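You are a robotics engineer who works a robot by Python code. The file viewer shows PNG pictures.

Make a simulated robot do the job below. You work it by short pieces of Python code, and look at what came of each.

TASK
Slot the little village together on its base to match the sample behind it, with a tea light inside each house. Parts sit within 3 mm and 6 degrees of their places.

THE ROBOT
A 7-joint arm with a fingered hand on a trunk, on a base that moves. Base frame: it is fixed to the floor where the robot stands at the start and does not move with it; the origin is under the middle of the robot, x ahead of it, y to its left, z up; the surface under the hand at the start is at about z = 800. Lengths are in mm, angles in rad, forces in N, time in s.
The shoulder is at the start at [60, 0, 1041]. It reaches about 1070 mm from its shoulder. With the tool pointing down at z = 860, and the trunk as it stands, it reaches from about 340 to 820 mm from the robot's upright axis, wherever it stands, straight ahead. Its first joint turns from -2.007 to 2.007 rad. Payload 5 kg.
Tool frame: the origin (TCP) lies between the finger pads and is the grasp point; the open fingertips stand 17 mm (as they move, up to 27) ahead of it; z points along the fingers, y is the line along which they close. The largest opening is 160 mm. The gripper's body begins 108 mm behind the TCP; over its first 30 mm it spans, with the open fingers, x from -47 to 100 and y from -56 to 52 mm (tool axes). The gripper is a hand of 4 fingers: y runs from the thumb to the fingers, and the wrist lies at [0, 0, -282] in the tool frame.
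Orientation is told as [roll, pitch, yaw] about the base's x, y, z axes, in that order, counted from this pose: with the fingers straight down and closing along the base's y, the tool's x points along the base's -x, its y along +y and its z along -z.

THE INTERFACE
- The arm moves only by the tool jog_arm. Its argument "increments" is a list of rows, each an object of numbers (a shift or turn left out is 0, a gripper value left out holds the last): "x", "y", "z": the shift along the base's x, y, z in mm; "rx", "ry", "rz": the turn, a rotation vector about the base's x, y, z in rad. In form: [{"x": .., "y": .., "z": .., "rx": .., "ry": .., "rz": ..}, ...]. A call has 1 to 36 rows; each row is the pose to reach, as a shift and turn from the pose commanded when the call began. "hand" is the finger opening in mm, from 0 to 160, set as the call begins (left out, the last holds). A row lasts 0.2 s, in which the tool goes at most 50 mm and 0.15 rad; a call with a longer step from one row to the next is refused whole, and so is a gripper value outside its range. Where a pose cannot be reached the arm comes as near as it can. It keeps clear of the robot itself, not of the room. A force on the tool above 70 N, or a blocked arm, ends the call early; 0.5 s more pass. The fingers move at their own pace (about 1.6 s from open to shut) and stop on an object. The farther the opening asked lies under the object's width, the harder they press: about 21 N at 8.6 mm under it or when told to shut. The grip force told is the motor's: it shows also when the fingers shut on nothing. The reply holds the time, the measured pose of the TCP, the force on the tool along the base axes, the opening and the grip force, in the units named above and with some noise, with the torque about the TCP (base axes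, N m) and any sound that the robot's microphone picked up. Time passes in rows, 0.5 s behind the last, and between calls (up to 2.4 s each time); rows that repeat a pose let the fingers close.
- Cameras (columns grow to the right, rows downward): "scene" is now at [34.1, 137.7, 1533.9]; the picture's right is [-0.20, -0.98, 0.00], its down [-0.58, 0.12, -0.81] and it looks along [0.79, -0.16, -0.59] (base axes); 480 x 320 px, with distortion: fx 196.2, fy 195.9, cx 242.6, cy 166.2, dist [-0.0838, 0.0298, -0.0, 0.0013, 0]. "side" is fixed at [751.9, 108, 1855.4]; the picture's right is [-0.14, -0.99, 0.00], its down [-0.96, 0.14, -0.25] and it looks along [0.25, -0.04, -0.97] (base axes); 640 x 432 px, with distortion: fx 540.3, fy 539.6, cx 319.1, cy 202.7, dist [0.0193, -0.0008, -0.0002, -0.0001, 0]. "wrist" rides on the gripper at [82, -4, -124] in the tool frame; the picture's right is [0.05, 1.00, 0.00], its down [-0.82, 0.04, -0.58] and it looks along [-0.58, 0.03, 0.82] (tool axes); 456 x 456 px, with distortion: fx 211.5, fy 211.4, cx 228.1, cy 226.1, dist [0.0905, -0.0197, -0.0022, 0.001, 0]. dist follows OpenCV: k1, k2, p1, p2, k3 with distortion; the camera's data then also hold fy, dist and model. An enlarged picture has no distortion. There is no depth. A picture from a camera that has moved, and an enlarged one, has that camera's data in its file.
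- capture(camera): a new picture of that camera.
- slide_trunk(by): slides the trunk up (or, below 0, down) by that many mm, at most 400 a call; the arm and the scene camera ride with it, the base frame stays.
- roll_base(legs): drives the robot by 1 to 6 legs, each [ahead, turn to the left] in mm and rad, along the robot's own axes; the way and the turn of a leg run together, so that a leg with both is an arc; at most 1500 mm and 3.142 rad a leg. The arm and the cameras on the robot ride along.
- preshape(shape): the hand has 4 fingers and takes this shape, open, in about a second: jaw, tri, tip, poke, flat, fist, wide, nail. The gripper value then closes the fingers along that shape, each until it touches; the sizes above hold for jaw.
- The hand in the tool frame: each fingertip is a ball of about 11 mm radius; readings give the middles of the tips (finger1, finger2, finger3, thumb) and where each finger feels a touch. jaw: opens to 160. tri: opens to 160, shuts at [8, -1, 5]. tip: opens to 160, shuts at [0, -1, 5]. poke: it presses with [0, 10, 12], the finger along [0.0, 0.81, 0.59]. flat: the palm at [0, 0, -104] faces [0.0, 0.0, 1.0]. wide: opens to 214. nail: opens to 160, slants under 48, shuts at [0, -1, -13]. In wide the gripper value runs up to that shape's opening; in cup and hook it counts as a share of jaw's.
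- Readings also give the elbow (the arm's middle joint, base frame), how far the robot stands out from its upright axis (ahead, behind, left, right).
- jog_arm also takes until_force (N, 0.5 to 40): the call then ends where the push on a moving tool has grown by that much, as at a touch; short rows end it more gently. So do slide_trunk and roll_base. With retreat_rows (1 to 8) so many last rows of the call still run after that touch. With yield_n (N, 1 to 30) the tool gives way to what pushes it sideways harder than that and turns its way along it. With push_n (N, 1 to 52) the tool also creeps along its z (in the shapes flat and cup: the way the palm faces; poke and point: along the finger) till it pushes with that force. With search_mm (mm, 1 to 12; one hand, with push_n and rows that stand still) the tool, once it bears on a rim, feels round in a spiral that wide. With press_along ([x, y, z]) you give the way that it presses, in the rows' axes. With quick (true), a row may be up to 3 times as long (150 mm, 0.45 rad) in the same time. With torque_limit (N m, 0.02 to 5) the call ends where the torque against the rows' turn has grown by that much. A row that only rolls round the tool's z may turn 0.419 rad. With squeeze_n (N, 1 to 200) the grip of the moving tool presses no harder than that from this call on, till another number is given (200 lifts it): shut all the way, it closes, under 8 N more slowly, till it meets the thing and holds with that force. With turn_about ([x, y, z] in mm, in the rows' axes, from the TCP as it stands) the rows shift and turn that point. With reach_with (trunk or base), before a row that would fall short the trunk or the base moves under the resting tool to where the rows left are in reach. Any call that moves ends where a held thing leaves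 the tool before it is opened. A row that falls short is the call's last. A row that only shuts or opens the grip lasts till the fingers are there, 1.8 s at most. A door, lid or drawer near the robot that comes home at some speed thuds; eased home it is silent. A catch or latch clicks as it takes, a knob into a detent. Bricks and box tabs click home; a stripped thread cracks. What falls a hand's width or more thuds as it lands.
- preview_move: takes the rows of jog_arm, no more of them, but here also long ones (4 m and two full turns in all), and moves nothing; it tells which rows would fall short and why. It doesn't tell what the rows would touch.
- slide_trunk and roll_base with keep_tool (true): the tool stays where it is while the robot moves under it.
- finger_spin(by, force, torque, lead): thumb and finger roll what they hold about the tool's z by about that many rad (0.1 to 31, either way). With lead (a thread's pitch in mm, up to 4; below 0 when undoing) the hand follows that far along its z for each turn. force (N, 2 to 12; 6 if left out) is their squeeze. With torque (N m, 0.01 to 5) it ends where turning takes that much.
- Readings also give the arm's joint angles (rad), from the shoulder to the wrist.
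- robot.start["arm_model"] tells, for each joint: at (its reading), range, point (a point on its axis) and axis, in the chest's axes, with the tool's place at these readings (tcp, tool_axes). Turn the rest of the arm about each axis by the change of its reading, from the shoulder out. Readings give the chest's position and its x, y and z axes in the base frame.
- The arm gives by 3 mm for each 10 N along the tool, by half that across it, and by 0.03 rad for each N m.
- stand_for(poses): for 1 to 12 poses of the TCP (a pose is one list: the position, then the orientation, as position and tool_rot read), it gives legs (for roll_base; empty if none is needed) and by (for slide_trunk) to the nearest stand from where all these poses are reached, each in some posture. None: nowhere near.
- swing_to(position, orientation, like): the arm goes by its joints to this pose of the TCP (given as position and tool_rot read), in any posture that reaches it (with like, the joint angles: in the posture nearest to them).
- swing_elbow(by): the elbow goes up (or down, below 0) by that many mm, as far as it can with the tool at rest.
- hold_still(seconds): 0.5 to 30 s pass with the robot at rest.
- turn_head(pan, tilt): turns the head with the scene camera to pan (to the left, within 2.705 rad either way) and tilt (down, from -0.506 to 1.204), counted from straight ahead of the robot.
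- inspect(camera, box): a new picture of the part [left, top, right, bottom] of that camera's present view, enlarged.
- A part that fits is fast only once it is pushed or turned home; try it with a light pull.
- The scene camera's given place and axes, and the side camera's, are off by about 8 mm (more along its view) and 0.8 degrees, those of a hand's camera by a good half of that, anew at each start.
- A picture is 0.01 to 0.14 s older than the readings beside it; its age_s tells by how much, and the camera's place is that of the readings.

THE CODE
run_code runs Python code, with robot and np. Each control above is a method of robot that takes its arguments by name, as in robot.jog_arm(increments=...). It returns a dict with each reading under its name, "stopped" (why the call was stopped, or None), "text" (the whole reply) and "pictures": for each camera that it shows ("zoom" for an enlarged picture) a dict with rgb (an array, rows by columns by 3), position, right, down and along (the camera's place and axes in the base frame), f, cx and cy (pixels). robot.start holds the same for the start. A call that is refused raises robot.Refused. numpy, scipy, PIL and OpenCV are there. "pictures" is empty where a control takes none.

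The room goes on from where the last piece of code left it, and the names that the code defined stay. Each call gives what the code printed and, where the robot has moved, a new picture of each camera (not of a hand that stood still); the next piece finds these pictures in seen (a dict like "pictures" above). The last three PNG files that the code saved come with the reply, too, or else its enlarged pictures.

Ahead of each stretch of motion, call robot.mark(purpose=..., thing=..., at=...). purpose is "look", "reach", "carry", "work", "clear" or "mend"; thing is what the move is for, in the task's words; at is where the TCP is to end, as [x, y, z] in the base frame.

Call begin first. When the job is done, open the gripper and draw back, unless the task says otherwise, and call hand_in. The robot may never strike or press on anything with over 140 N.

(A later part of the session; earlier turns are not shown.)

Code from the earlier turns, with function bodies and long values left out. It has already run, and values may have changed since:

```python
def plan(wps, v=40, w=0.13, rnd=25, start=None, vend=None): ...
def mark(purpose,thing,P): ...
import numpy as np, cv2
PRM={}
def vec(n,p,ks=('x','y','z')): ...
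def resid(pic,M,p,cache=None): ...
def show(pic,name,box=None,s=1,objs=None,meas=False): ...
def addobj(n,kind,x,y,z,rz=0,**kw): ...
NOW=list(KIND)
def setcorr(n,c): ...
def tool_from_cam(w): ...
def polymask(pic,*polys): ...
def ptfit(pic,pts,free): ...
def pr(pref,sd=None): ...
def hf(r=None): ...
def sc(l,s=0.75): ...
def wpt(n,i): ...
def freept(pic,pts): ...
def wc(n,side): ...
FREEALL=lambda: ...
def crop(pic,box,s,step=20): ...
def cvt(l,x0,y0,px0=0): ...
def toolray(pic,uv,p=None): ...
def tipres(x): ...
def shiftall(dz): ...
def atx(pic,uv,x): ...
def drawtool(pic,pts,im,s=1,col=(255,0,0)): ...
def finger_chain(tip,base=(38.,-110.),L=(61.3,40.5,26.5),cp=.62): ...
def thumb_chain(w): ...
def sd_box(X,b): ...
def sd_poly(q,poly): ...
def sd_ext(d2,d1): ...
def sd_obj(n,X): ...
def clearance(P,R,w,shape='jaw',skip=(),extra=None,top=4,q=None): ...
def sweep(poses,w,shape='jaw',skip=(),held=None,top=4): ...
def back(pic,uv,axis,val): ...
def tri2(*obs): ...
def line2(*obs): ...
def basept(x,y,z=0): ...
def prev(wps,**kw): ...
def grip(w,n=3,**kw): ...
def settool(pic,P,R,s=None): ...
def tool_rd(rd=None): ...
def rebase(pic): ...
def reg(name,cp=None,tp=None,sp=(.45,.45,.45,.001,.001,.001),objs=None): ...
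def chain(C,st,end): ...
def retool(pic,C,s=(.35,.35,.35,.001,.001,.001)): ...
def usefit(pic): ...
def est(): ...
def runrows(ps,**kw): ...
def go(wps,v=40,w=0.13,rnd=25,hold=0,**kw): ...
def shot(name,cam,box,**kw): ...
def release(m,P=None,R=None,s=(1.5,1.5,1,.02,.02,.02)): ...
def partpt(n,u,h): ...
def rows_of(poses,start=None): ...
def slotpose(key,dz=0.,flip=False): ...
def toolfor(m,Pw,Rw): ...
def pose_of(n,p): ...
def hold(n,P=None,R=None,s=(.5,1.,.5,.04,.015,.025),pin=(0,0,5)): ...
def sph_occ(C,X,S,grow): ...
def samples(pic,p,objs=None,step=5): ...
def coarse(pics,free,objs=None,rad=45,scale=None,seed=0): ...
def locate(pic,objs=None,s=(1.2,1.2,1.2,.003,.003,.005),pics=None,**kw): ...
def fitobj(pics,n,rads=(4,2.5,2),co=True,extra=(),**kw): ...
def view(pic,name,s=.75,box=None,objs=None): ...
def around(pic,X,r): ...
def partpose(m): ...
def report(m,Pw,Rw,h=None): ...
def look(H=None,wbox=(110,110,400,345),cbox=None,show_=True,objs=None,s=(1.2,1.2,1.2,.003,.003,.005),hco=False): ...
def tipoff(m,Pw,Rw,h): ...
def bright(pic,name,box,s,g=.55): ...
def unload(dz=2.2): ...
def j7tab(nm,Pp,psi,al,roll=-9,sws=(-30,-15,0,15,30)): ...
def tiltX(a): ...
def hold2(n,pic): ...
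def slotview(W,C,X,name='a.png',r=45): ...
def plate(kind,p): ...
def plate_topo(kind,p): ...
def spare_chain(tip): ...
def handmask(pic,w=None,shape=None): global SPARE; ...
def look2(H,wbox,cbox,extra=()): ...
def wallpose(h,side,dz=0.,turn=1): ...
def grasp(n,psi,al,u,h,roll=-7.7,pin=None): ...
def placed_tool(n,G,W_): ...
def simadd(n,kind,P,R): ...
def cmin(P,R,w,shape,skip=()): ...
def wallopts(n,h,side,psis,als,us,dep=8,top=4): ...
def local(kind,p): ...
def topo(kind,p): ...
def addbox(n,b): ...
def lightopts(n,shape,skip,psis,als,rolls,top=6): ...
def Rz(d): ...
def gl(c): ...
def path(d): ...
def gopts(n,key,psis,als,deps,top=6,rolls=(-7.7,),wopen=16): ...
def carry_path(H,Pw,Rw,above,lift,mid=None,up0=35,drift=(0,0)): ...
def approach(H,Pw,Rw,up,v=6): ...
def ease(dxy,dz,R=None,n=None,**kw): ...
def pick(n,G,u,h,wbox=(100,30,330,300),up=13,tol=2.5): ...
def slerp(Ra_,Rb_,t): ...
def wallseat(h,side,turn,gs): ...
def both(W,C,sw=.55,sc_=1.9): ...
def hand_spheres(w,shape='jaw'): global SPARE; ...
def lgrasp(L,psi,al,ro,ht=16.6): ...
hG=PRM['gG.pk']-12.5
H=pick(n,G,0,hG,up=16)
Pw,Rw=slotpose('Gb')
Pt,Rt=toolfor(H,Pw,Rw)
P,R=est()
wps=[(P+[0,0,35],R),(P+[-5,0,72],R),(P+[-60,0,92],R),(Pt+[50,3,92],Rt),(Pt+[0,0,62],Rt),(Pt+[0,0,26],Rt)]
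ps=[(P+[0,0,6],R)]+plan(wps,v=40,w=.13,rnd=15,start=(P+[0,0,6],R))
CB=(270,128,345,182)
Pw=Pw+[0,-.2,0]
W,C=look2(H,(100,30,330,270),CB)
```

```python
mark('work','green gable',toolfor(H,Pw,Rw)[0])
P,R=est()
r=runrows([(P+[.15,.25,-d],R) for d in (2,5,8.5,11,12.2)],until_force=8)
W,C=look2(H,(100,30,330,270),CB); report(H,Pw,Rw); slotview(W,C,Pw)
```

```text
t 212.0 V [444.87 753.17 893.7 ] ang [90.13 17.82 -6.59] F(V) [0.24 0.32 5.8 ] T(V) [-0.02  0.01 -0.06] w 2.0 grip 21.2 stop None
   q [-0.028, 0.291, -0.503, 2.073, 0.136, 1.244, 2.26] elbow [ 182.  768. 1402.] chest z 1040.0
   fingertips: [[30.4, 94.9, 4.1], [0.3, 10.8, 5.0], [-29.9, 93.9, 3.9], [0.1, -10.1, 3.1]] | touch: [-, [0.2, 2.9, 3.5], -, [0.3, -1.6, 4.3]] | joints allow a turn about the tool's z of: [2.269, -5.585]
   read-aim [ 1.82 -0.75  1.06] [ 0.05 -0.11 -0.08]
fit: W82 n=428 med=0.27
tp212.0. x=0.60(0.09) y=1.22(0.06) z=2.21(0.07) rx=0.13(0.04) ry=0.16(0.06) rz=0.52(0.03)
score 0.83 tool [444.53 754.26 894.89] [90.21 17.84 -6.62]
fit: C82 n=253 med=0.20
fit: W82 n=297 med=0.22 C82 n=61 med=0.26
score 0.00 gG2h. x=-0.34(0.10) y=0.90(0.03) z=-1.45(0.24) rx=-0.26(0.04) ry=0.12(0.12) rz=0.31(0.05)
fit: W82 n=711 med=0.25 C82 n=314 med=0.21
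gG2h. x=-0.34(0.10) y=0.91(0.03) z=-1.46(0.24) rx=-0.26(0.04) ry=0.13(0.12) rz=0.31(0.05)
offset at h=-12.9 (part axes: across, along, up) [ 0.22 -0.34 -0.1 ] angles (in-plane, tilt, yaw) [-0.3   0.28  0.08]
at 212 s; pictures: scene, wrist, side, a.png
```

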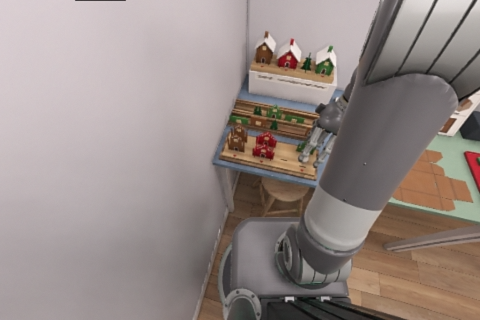

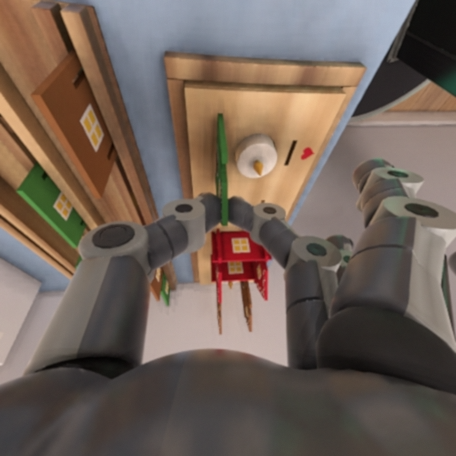

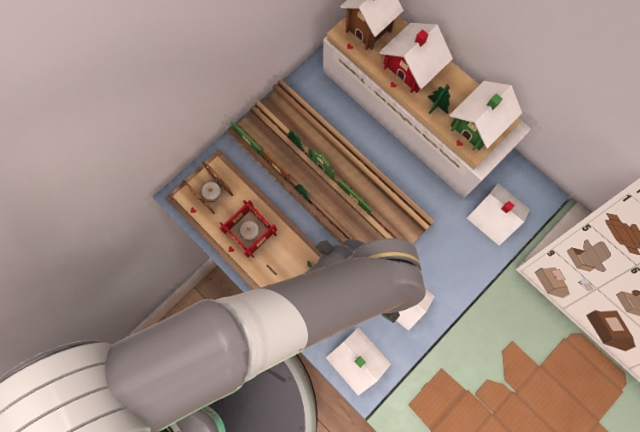

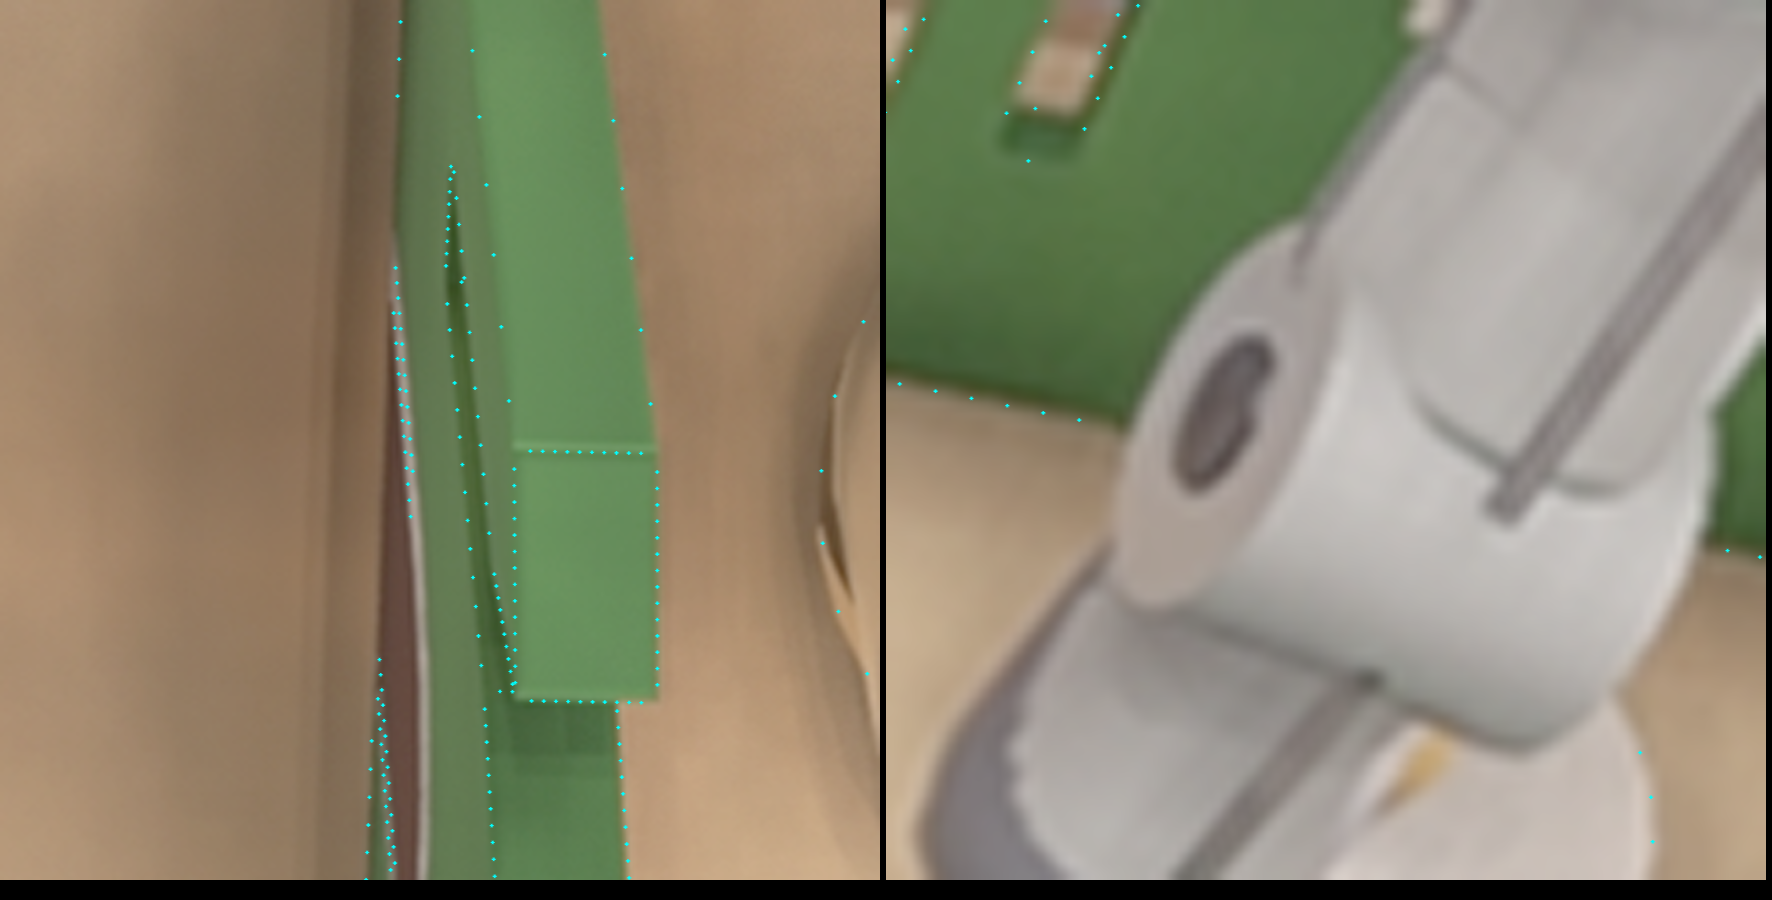

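```python
gp=release(H,*slotpose('Gb'),s=(.4,.4,.3,.01,.005,.01)); unload(1.6)
P,R=est()
mark('clear','green gable',P+[0,0,25])
r=runrows([(P+[0,0,.5],R),(P+[0,0,1.5],R),(P+[0,0,8],R),(P+[0,0,23],R)],hand=19)
pcs=look(None,wbox=(100,30,330,300),objs=[m for m in NOW if m!=gp]); fitobj(pcs,gp,co=False); print(vec(gp,PRM)-slotpose('Gb')[0])
n='gG1'; G=grasp(n,-270,18,0,hG,-7.0); Pg,Rg=G; P,R=est()
wps=[(P+[0,0,22],R),(P+[35,15,40],R),(Pg+[-25,-45,62],Rg),(Pg+[0,-3,48],Rg),(Pg+[0,0,28],Rg)]
ps=plan(wps,v=5,w=.02,rnd=15,start=(P,R)); c=sweep(ps[1:],19,'tipO',top=6); print(c)
assert c[0][0]>6 and abs(vec(gp,PRM)-slotpose('Gb')[0]).max()<1
mark('reach','green gable',Pg)
r=go(wps,v=42,rnd=15)
pcs=look(None,wbox=(100,30,330,300),objs=[m for m in NOW if m!=n]); fitobj(pcs,n,co=False); view(pcs[0],'a.png',0.5)
G=grasp(n,-270,18,0,hG,-7.0); Pg,Rg=G; print(est()[0]-Pg)
```

```text
t 214.5 V [443.89 753.53 917.7 ] ang [90.13 17.76 -6.53] F(V) [0.4 0.2 0.3] T(V) [-0.01 -0.01  0.01] w 18.5 grip 0.1 stop None
   q [-0.04, 0.248, -0.513, 2.058, 0.082, 1.299, 2.283] elbow [ 165.  764. 1408.] chest z 1039.9
   fingertips: [[30.3, 123.2, -12.6], [0.8, 18.5, 5.8], [-29.9, 124.0, -14.6], [-0.1, -22.0, 4.3]] | joints allow a turn about the tool's z of: [2.269, -5.411]
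   read-aim [-0.69 -1.2   1.2 ] [-0.06 -0.04 -0.17]
fit: W83 n=1103 med=0.32
tp214.5. x=-0.33(0.06) y=1.15(0.04) z=2.47(0.06) rx=0.09(0.02) ry=0.03(0.03) rz=0.49(0.01)
score 0.83 tool [443.6  754.2  918.15] [90.21 17.81 -6.49]
fit: W83 n=341 med=0.20
score 0.00 gG2p. x=441.68(0.03) y=754.73(0.15) z=820.16(0.21) rx=-0.16(0.14) ry=-0.04(0.04) rz=0.17(0.04)
[ 0.15 -0.43  0.03]
[(11.2, 'gG1', 'th.2', 55), (12.0, 'gG2p', 'th.2', 0), (46.4, 'tB', 'f+0.2', 55), (53.5, 'gR1p', 'f-30.2', 55), (56.9, 'wB1', 'f+0.2', 55), (60.5, 'l1p', 'f+0.2', 0)]
t 216.8 V [600.06 908.51 920.4 ] ang [90.01 17.76 -6.76] F(V) [-0.22  0.04  0.1 ] T(V) [ 0.   -0.03 -0.02] w 18.5 grip 0.1 stop None
   q [-0.169, 0.6, -0.41, 1.517, 0.155, 1.464, 2.515] elbow [ 268.  833. 1340.] chest z 1039.9
   fingertips: [[30.3, 123.2, -12.6], [0.8, 18.5, 5.8], [-29.9, 124.0, -14.6], [-0.1, -22.0, 4.3]] | joints allow a turn about the tool's z of: [1.745, -6.283]
   read-aim [ 1.58 -1.56 -1.2 ] [-0.22 -0.2  -0.22]
fit: W84 n=571 med=0.25
tp216.8. x=1.82(0.05) y=1.67(0.07) z=1.26(0.10) rx=-0.13(0.04) ry=-0.15(0.04) rz=0.42(0.02)
score 0.75 tool [601.16 909.32 920.32] [90.17 17.75 -6.72]
fit: W84 n=353 med=0.27
score 0.00 gG1. x=597.92(0.05) y=910.18(0.21) z=817.38(0.32) rx=-0.12(0.16) ry=-0.03(0.05) rz=0.12(0.04)
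[ 2.07  0.49 26.7 ]
at 217 s; pictures: scene, wrist, side, a.png
```

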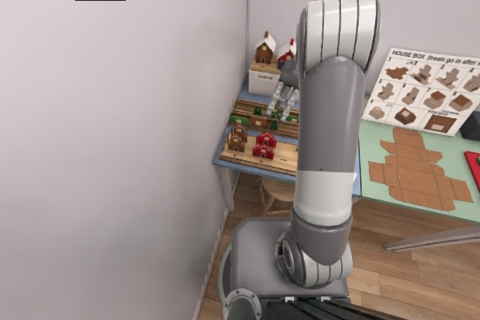

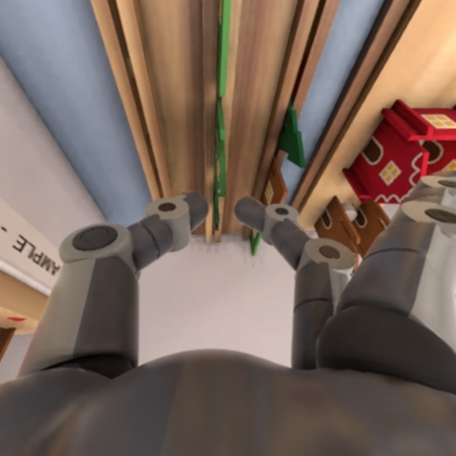

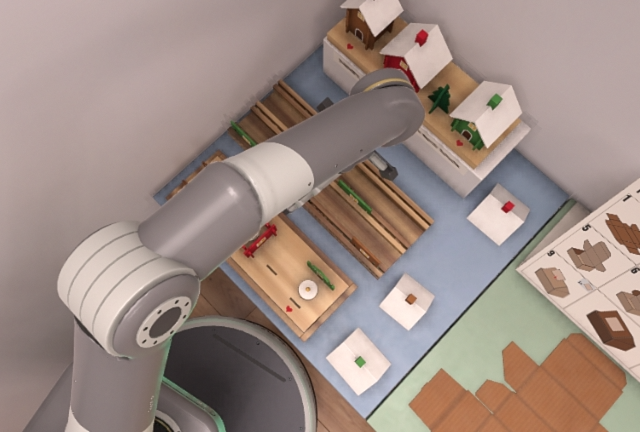

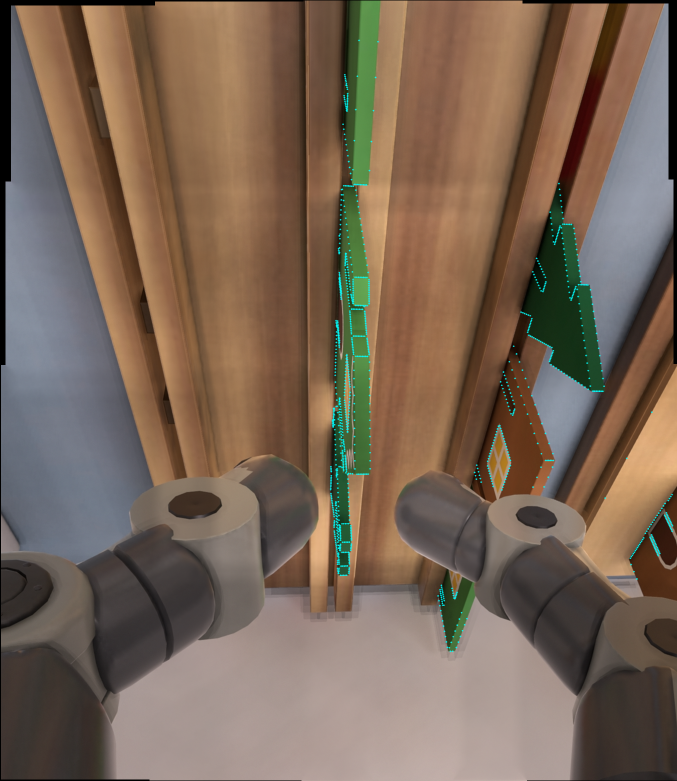

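```python
H=pick(n,G,0,hG,up=15)
Pw,Rw=slotpose('Gf'); Pw=Pw+[0,-.3,0]; Pt,Rt=toolfor(H,Pw,Rw); P,R=est()
wps=[(P+[0,0,35],R),(P+[-4,-5,80],R),(P+[-55,-45,105],R),(np.r_[435,815,P[2]+108],Rt),(Pt+[5,18,92],Rt),(Pt+[0,0,58],Rt),(Pt+[0,0,26],Rt)]
ps=plan(wps,v=5,w=.02,rnd=15,start=est()); c=sweep(ps[6:],1,'tipU',held=H,top=9); print(c)
```

```text
t 218.1 V [597.96 908.2  895.  ] ang [89.96 17.7  -7.05] F(V) [-0.3 -0.4 -0.9] T(V) [-0.02  0.    0.  ] w 18.5 grip 0.1 stop None
   q [-0.169, 0.63, -0.405, 1.543, 0.192, 1.414, 2.51] elbow [ 275.  836. 1332.] chest z 1039.9
   fingertips: [[30.3, 123.2, -12.6], [0.8, 18.5, 5.8], [-29.9, 124.0, -14.6], [-0.1, -22.0, 4.3]] | joints allow a turn about the tool's z of: [1.745, -6.283]
   read-aim [-0.95 -1.2   0.57] [-0.17  0.14 -0.16]
fit: W85 n=917 med=0.25
tp218.1. x=1.35(0.02) y=1.80(0.05) z=1.90(0.06) rx=-0.34(0.03) ry=-0.02(0.02) rz=0.35(0.01)
score 0.79 tool [598.62 908.96 894.26] [90.01 17.67 -7.11]
pinch error [-0.48  0.11  0.63]
t 220.2 V [597.96 908.2  894.8 ] ang [89.96 17.7  -7.05] F(V) [-0.42 -0.56 -0.2 ] T(V) [-0.01 -0.03  0.01] w 0.3 grip 21.0 stop None
   q [-0.169, 0.63, -0.405, 1.543, 0.192, 1.414, 2.51] elbow [ 281.  835. 1333.] chest z 1039.9
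   mean force: [0.27, -0.19, 0.22] | fingertips: [[30.5, 104.8, -0.4], [0.3, 9.9, 6.3], [-30.3, 96.7, 3.7], [0.0, -11.3, 2.2]] | touch: [-, [-0.5, 3.3, 4.4], -, [0.5, -1.3, 5.1]] | joints allow a turn about the tool's z of: [1.745, -6.283]
   read-aim [-1.02 -1.23  0.31] [ 0.04  0.   -0.09]
fit: W86 n=459 med=0.27
tp220.2. x=0.95(0.04) y=1.99(0.06) z=1.93(0.09) rx=-0.36(0.04) ry=-0.03(0.04) rz=0.34(0.01)
score 0.81 tool [598.69 909.04 893.85] [90.   17.65 -7.1 ]
fit: W86 n=316 med=0.29
score 0.77 gG1h. x=-0.21(0.15) y=1.07(0.03) z=-1.05(0.36) rx=0.52(0.04) ry=0.10(0.20) rz=-0.08(0.06)
[-0.39  0.21  0.23] [-0.27 -0.27  1.18]
[(13.1, 'base', 'extra', 78), (14.5, 'wG2', 'extra', 0), (14.6, 'l1p', 'extra', 77), (17.1, 'rail2', 'extra', 0), (23.1, 'tA', 'extra', 0), (30.7, 'gG2p', 'extra', 52), (30.7, 'tB', 'extra', 21), (33.3, 'rackfloor', 'extra', 0), (33.9, 'table', 'extra', 78)]
at 220 s; pictures: scene, wrist, side, a.png
```

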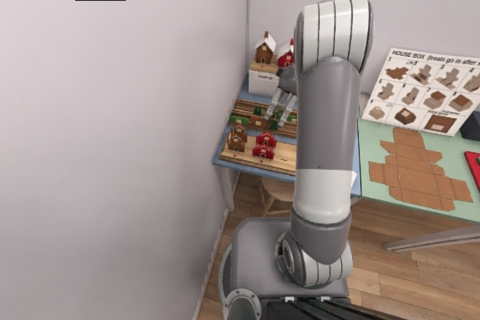

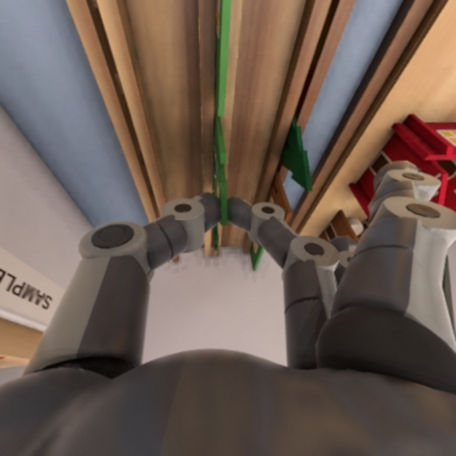

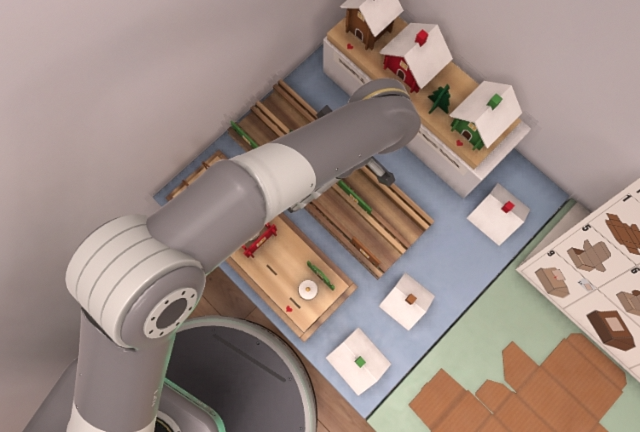

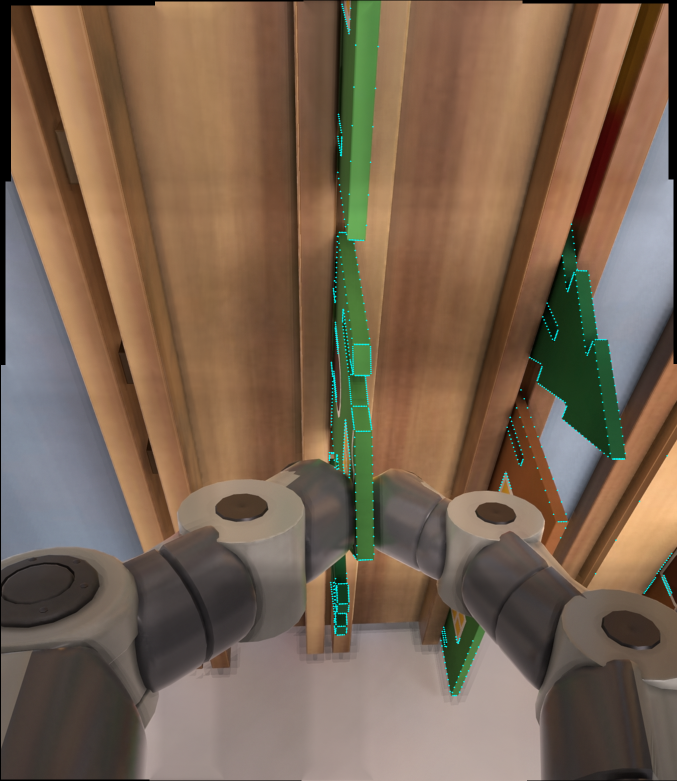

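```python
mark('carry','green gable',Pt)
ps=[(P+[0,0,6],R)]+plan(wps,v=40,w=.13,rnd=15,start=(P+[0,0,6],R))
r=runrows(ps)
CB=(265,132,340,186)
W,C=look2(H,(100,30,330,270),CB); report(H,Pw,Rw); slotview(W,C,Pw)
```

```text
t 223.4 V [375.48 752.07 918.  ] ang [89.84 18.28 -7.96] F(V) [-0.32  0.24 -0.6 ] T(V) [0.03 0.01 0.02] w 0.3 grip 20.9 stop None
   q [-0.098, 0.101, -0.578, 2.234, 0.024, 1.262, 2.311] elbow [ 109.  751. 1420.] chest z 1039.9
   fingertips: [[29.7, 95.7, 4.5], [0.3, 9.9, 6.3], [-30.3, 94.9, 3.5], [0.0, -11.3, 2.2]] | touch: [-, [0.0, 2.9, 5.3], -, [0.3, -0.7, 5.2]] | joints allow a turn about the tool's z of: [0.698, -5.236]
   read-aim [ 0.48 -1.92 -3.16] [ 0.38  0.27 -0.04]
fit: W87 n=674 med=0.30
tp223.4. x=0.35(0.05) y=1.03(0.05) z=-0.70(0.08) rx=0.07(0.03) ry=0.17(0.03) rz=0.49(0.02)
score 0.75 tool [374.4  752.55 918.77] [90.03 18.29 -7.9 ]
fit: C87 n=332 med=0.21
fit: W87 n=307 med=0.21 C87 n=82 med=0.29
score 0.00 gG1h. x=-0.08(0.09) y=1.07(0.03) z=-1.41(0.20) rx=0.42(0.03) ry=0.08(0.12) rz=-0.05(0.05)
fit: W87 n=959 med=0.27 C87 n=415 med=0.23
gG1h. x=-0.08(0.09) y=1.07(0.03) z=-1.40(0.21) rx=0.42(0.03) ry=0.09(0.12) rz=-0.05(0.05)
offset at h=-12.9 (part axes: across, along, up) [-1.03 -0.53 23.68] angles (in-plane, tilt, yaw) [0.43 0.32 0.15]
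at 223 s; pictures: scene, wrist, side, a.png
```

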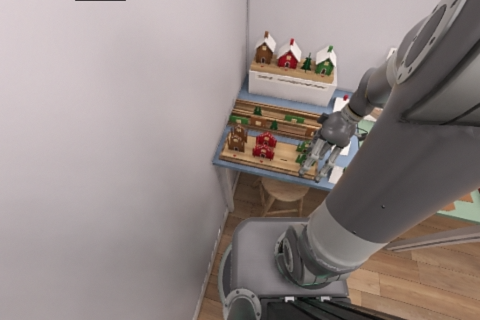

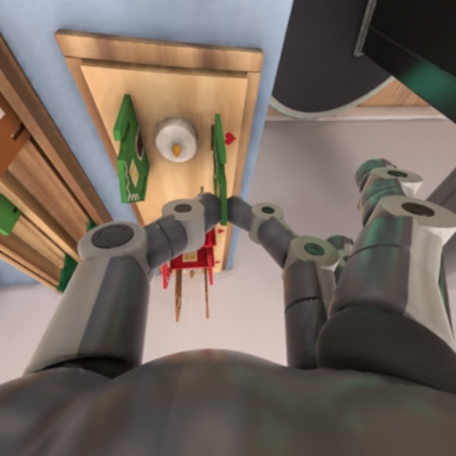

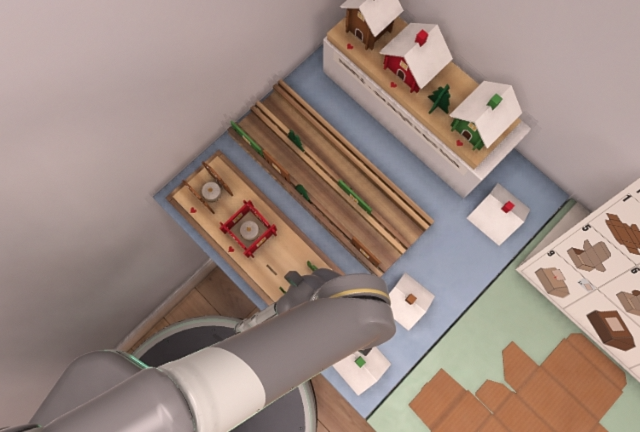

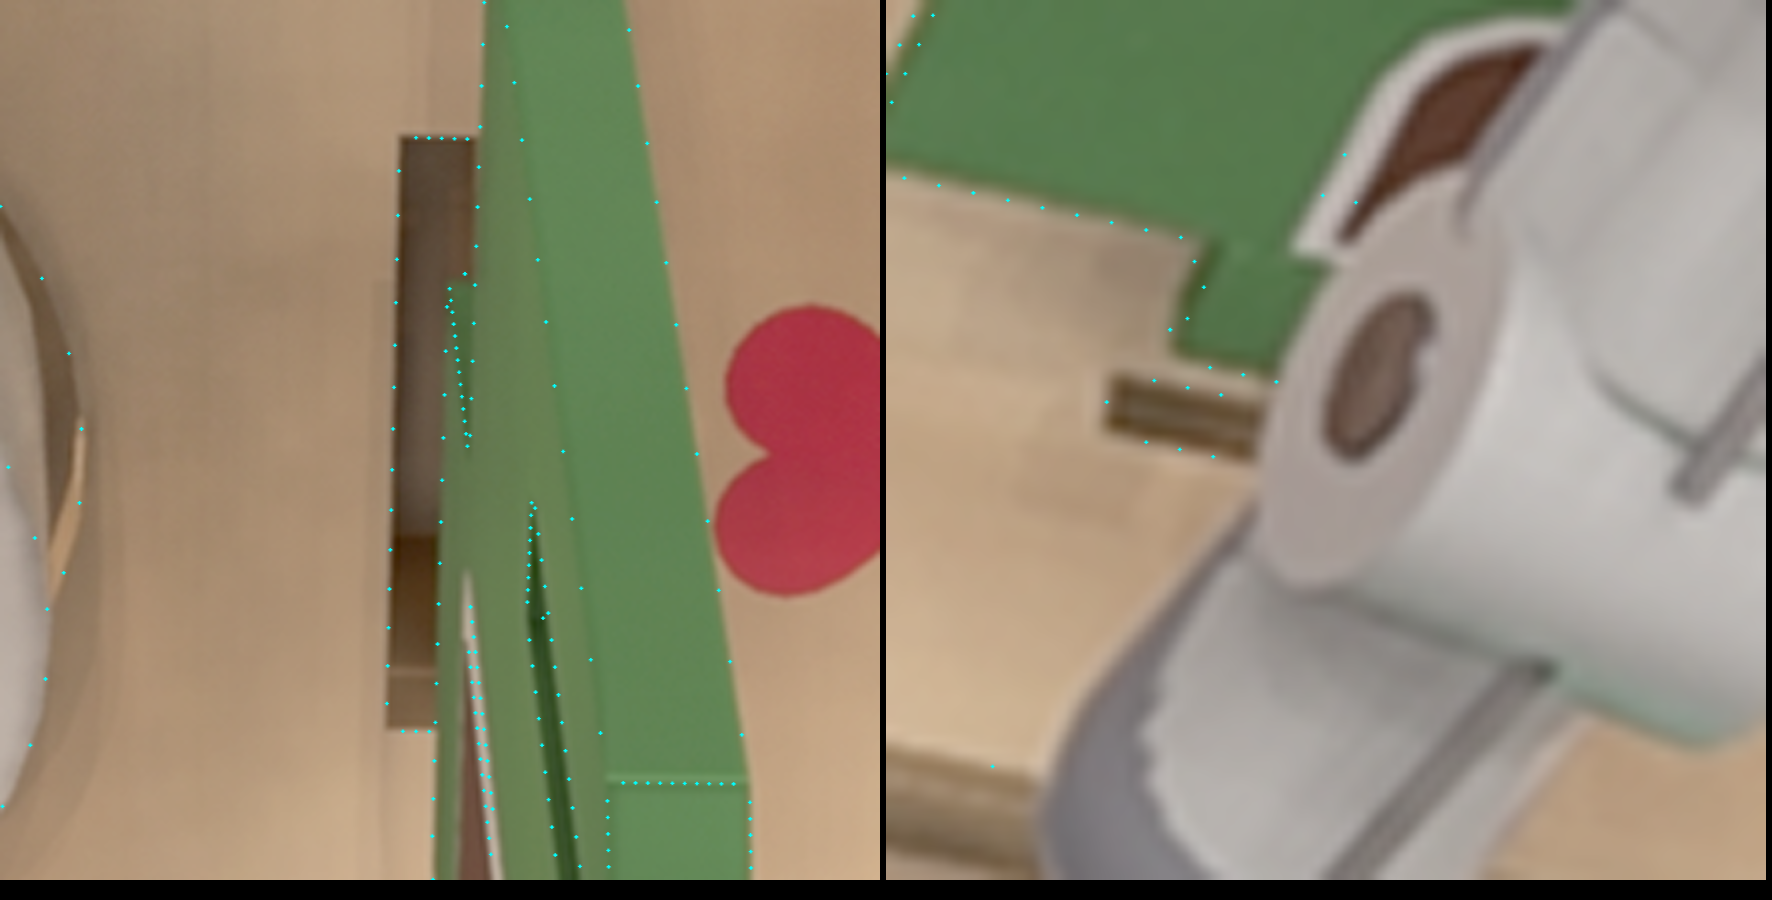

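```python
r=approach(H,Pw+[-.2,-.1,0],Rw,12.9+1.8)
W,C=look2(H,(100,30,330,270),CB); report(H,Pw,Rw); slotview(W,C,Pw)
```

```text
t 224.5 V [375.31 753.19 911.3 ] ang [89.5  17.76 -7.16] F(V) [-0.12 -0.66 -0.9 ] T(V) [0.   0.04 0.02] w 0.3 grip 20.7 stop None
   q [-0.101, 0.103, -0.576, 2.253, 0.047, 1.218, 2.327] elbow [ 110.  750. 1423.] chest z 1039.9
   fingertips: [[29.7, 95.7, 4.5], [0.3, 9.9, 6.3], [-30.3, 94.9, 3.5], [0.0, -11.3, 2.2]] | touch: [-, [-0.2, 3.4, 5.0], -, [-0.4, -1.2, 5.1]] | joints allow a turn about the tool's z of: [0.698, -5.411]
   read-aim [ 0.7  -0.9   1.24] [-0.08 -0.35 -0.65]
fit: W88 n=683 med=0.32
tp224.5. x=0.01(0.04) y=1.11(0.05) z=0.46(0.08) rx=0.06(0.03) ry=-0.23(0.03) rz=0.13(0.02)
score 0.80 tool [374.4  753.71 910.97] [89.76 17.86 -7.14]
fit: C88 n=332 med=0.22
fit: W88 n=307 med=0.22 C88 n=75 med=0.28
score 0.00 gG1h. x=-0.08(0.09) y=1.07(0.03) z=-1.40(0.21) rx=0.42(0.03) ry=0.09(0.12) rz=-0.05(0.05)
fit: W88 n=967 med=0.28 C88 n=407 med=0.22
gG1h. x=-0.08(0.09) y=1.07(0.03) z=-1.40(0.21) rx=0.42(0.03) ry=0.09(0.12) rz=-0.05(0.05)
offset at h=-12.9 (part axes: across, along, up) [ 0.08 -0.04 15.86] angles (in-plane, tilt, yaw) [-0.01 -0.41 -0.36]
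at 225 s; pictures: scene, wrist, side, a.png
```

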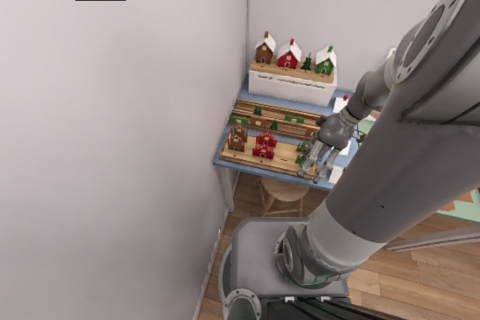

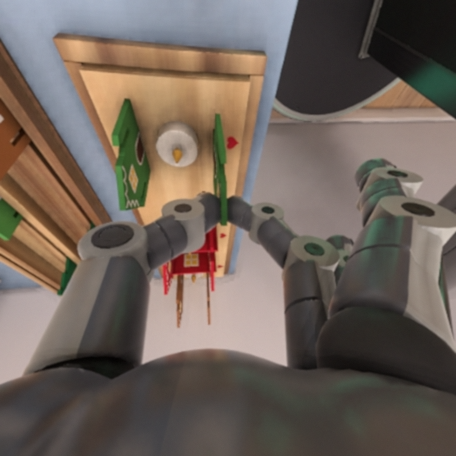

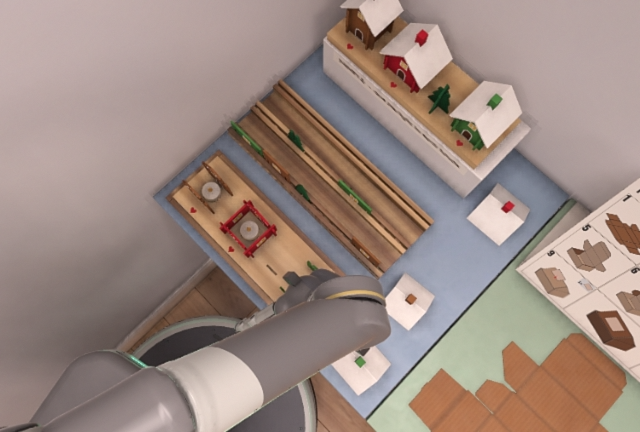

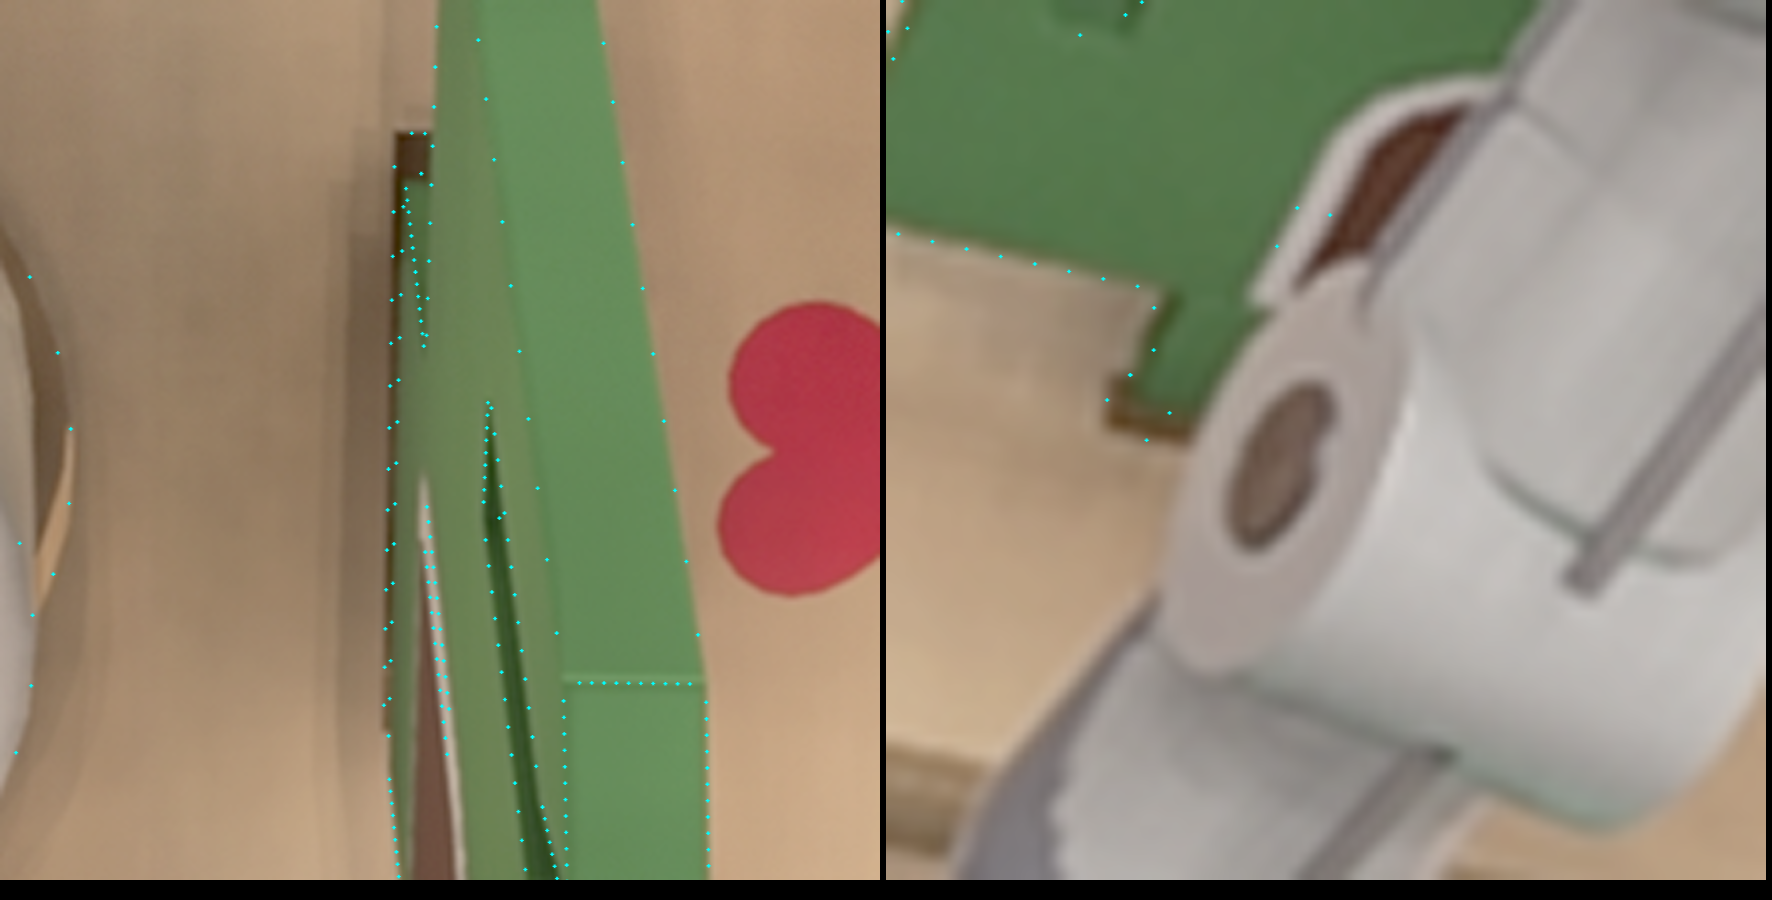

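```python
r=ease([0,0],4.9)
W,C=look2(H,(100,30,330,270),CB); report(H,Pw,Rw); slotview(W,C,Pw)
```

```text
t 225.8 V [375.59 753.24 906.7 ] ang [89.61 17.93 -7.22] F(V) [-0.38  0.66  0.  ] T(V) [-0.01 -0.01 -0.01] w 0.3 grip 21.5 stop None
   q [-0.099, 0.112, -0.576, 2.258, 0.058, 1.208, 2.318] elbow [ 114.  751. 1423.] chest z 1039.9
   fingertips: [[29.7, 95.7, 4.5], [0.3, 9.9, 6.3], [-30.3, 94.9, 3.5], [0.0, -11.3, 2.2]] | touch: [-, [-0.4, 2.8, 5.2], -, [0.5, -0.9, 4.8]] | joints allow a turn about the tool's z of: [0.698, -5.411]
   read-aim [ 0.85 -0.96  0.52] [ 0.04  0.12 -0.15]
fit: W89 n=670 med=0.32
tp225.8. x=-0.54(0.05) y=0.64(0.07) z=1.14(0.08) rx=0.02(0.04) ry=-0.25(0.03) rz=0.19(0.02)
score 0.82 tool [373.85 753.24 906.76] [89.82 17.82 -7.12]
fit: C89 n=332 med=0.20
fit: W89 n=287 med=0.23 C89 n=71 med=0.25
score 0.00 gG1h. x=-0.08(0.09) y=1.09(0.03) z=-1.40(0.22) rx=0.66(0.04) ry=-0.12(0.12) rz=-0.19(0.05)
fit: W89 n=925 med=0.28 C89 n=402 med=0.20
gG1h. x=-0.08(0.10) y=1.09(0.03) z=-1.40(0.22) rx=0.67(0.04) ry=-0.12(0.12) rz=-0.20(0.05)
offset at h=-12.9 (part axes: across, along, up) [-0.05 -0.23 11.64] angles (in-plane, tilt, yaw) [ 0.18 -0.7  -0.26]
at 226 s; pictures: scene, wrist, side, a.png
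```

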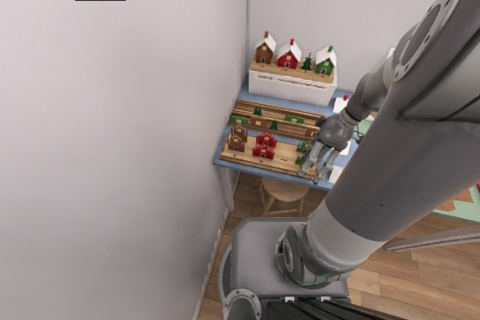

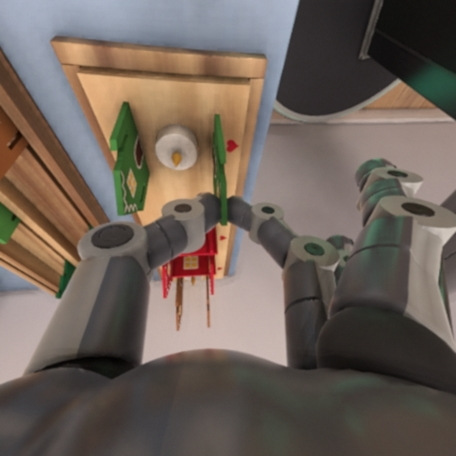

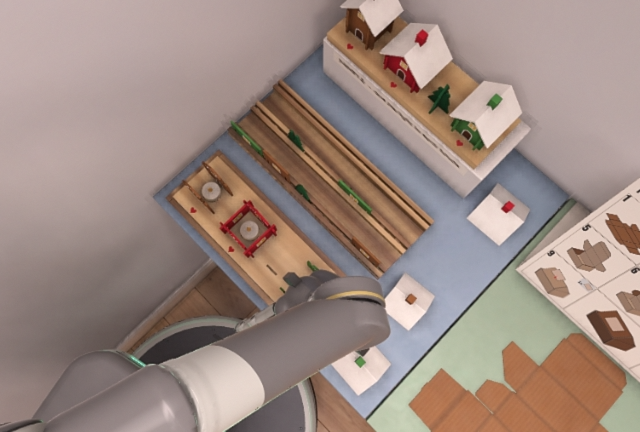

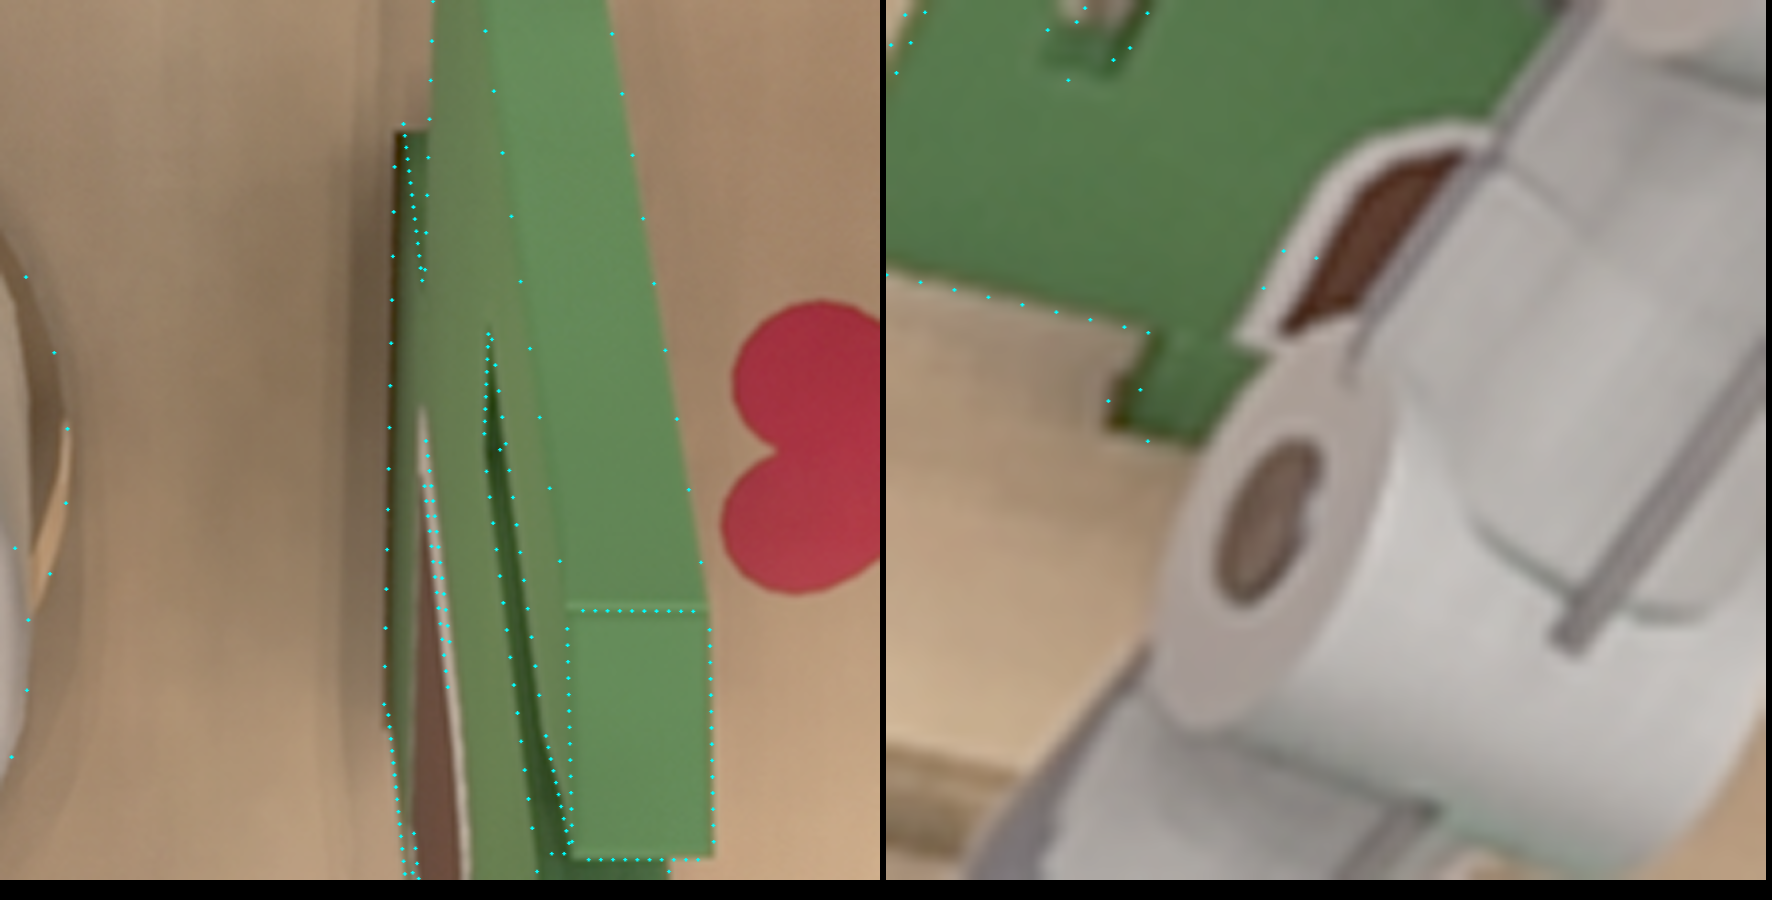

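```python
mark('work','green gable',toolfor(H,Pw,Rw)[0])
P,R=est()
r=runrows([(P+[x,.2,-d],R) for x,d in ((.2,1.5),(.5,4),(.6,7),(.6,10),(.6,12.2),(.6,13.3))],until_force=8)
W,C=look2(H,(100,30,330,270),CB); report(H,Pw,Rw); slotview(W,C,Pw)
```

```text
t 227.4 V [375.04 752.15 894.6 ] ang [89.61 17.82 -7.16] F(V) [-0.18 -0.74  6.3 ] T(V) [ 0.   -0.01  0.02] w 0.5 grip 20.8 stop None
   q [-0.093, 0.14, -0.572, 2.267, 0.093, 1.175, 2.3] elbow [ 125.  756. 1418.] chest z 1040.0
   fingertips: [[29.7, 95.7, 4.5], [0.3, 9.9, 6.3], [-30.3, 94.9, 3.5], [0.0, -11.3, 2.2]] | touch: [-, [0.3, 2.4, 4.3], -, [0.0, -0.4, 4.1]] | joints allow a turn about the tool's z of: [0.698, -5.411]
   read-aim [ 0.96 -0.96  1.18] [ 0.01  0.07 -0.18]
fit: W90 n=589 med=0.35
tp227.4. x=-0.38(0.05) y=1.10(0.06) z=2.19(0.11) rx=0.05(0.04) ry=-0.28(0.03) rz=0.15(0.02)
score 0.78 tool [374.61 753.9  894.5 ] [89.79 17.85 -7.09]
fit: C90 n=331 med=0.20
fit: W90 n=266 med=0.25 C90 n=64 med=0.34
score 0.00 gG1h. x=-0.27(0.10) y=1.22(0.03) z=-1.55(0.25) rx=0.36(0.05) ry=0.35(0.13) rz=0.06(0.06)
fit: W90 n=859 med=0.32 C90 n=395 med=0.22
gG1h. x=-0.29(0.10) y=1.22(0.03) z=-1.48(0.27) rx=0.35(0.05) ry=0.36(0.13) rz=0.05(0.06)
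offset at h=-12.9 (part axes: across, along, up) [ 0.06 -0.14 -0.37] angles (in-plane, tilt, yaw) [-0.3  -0.36 -0.39]
at 227 s; pictures: scene, wrist, side, a.png
```

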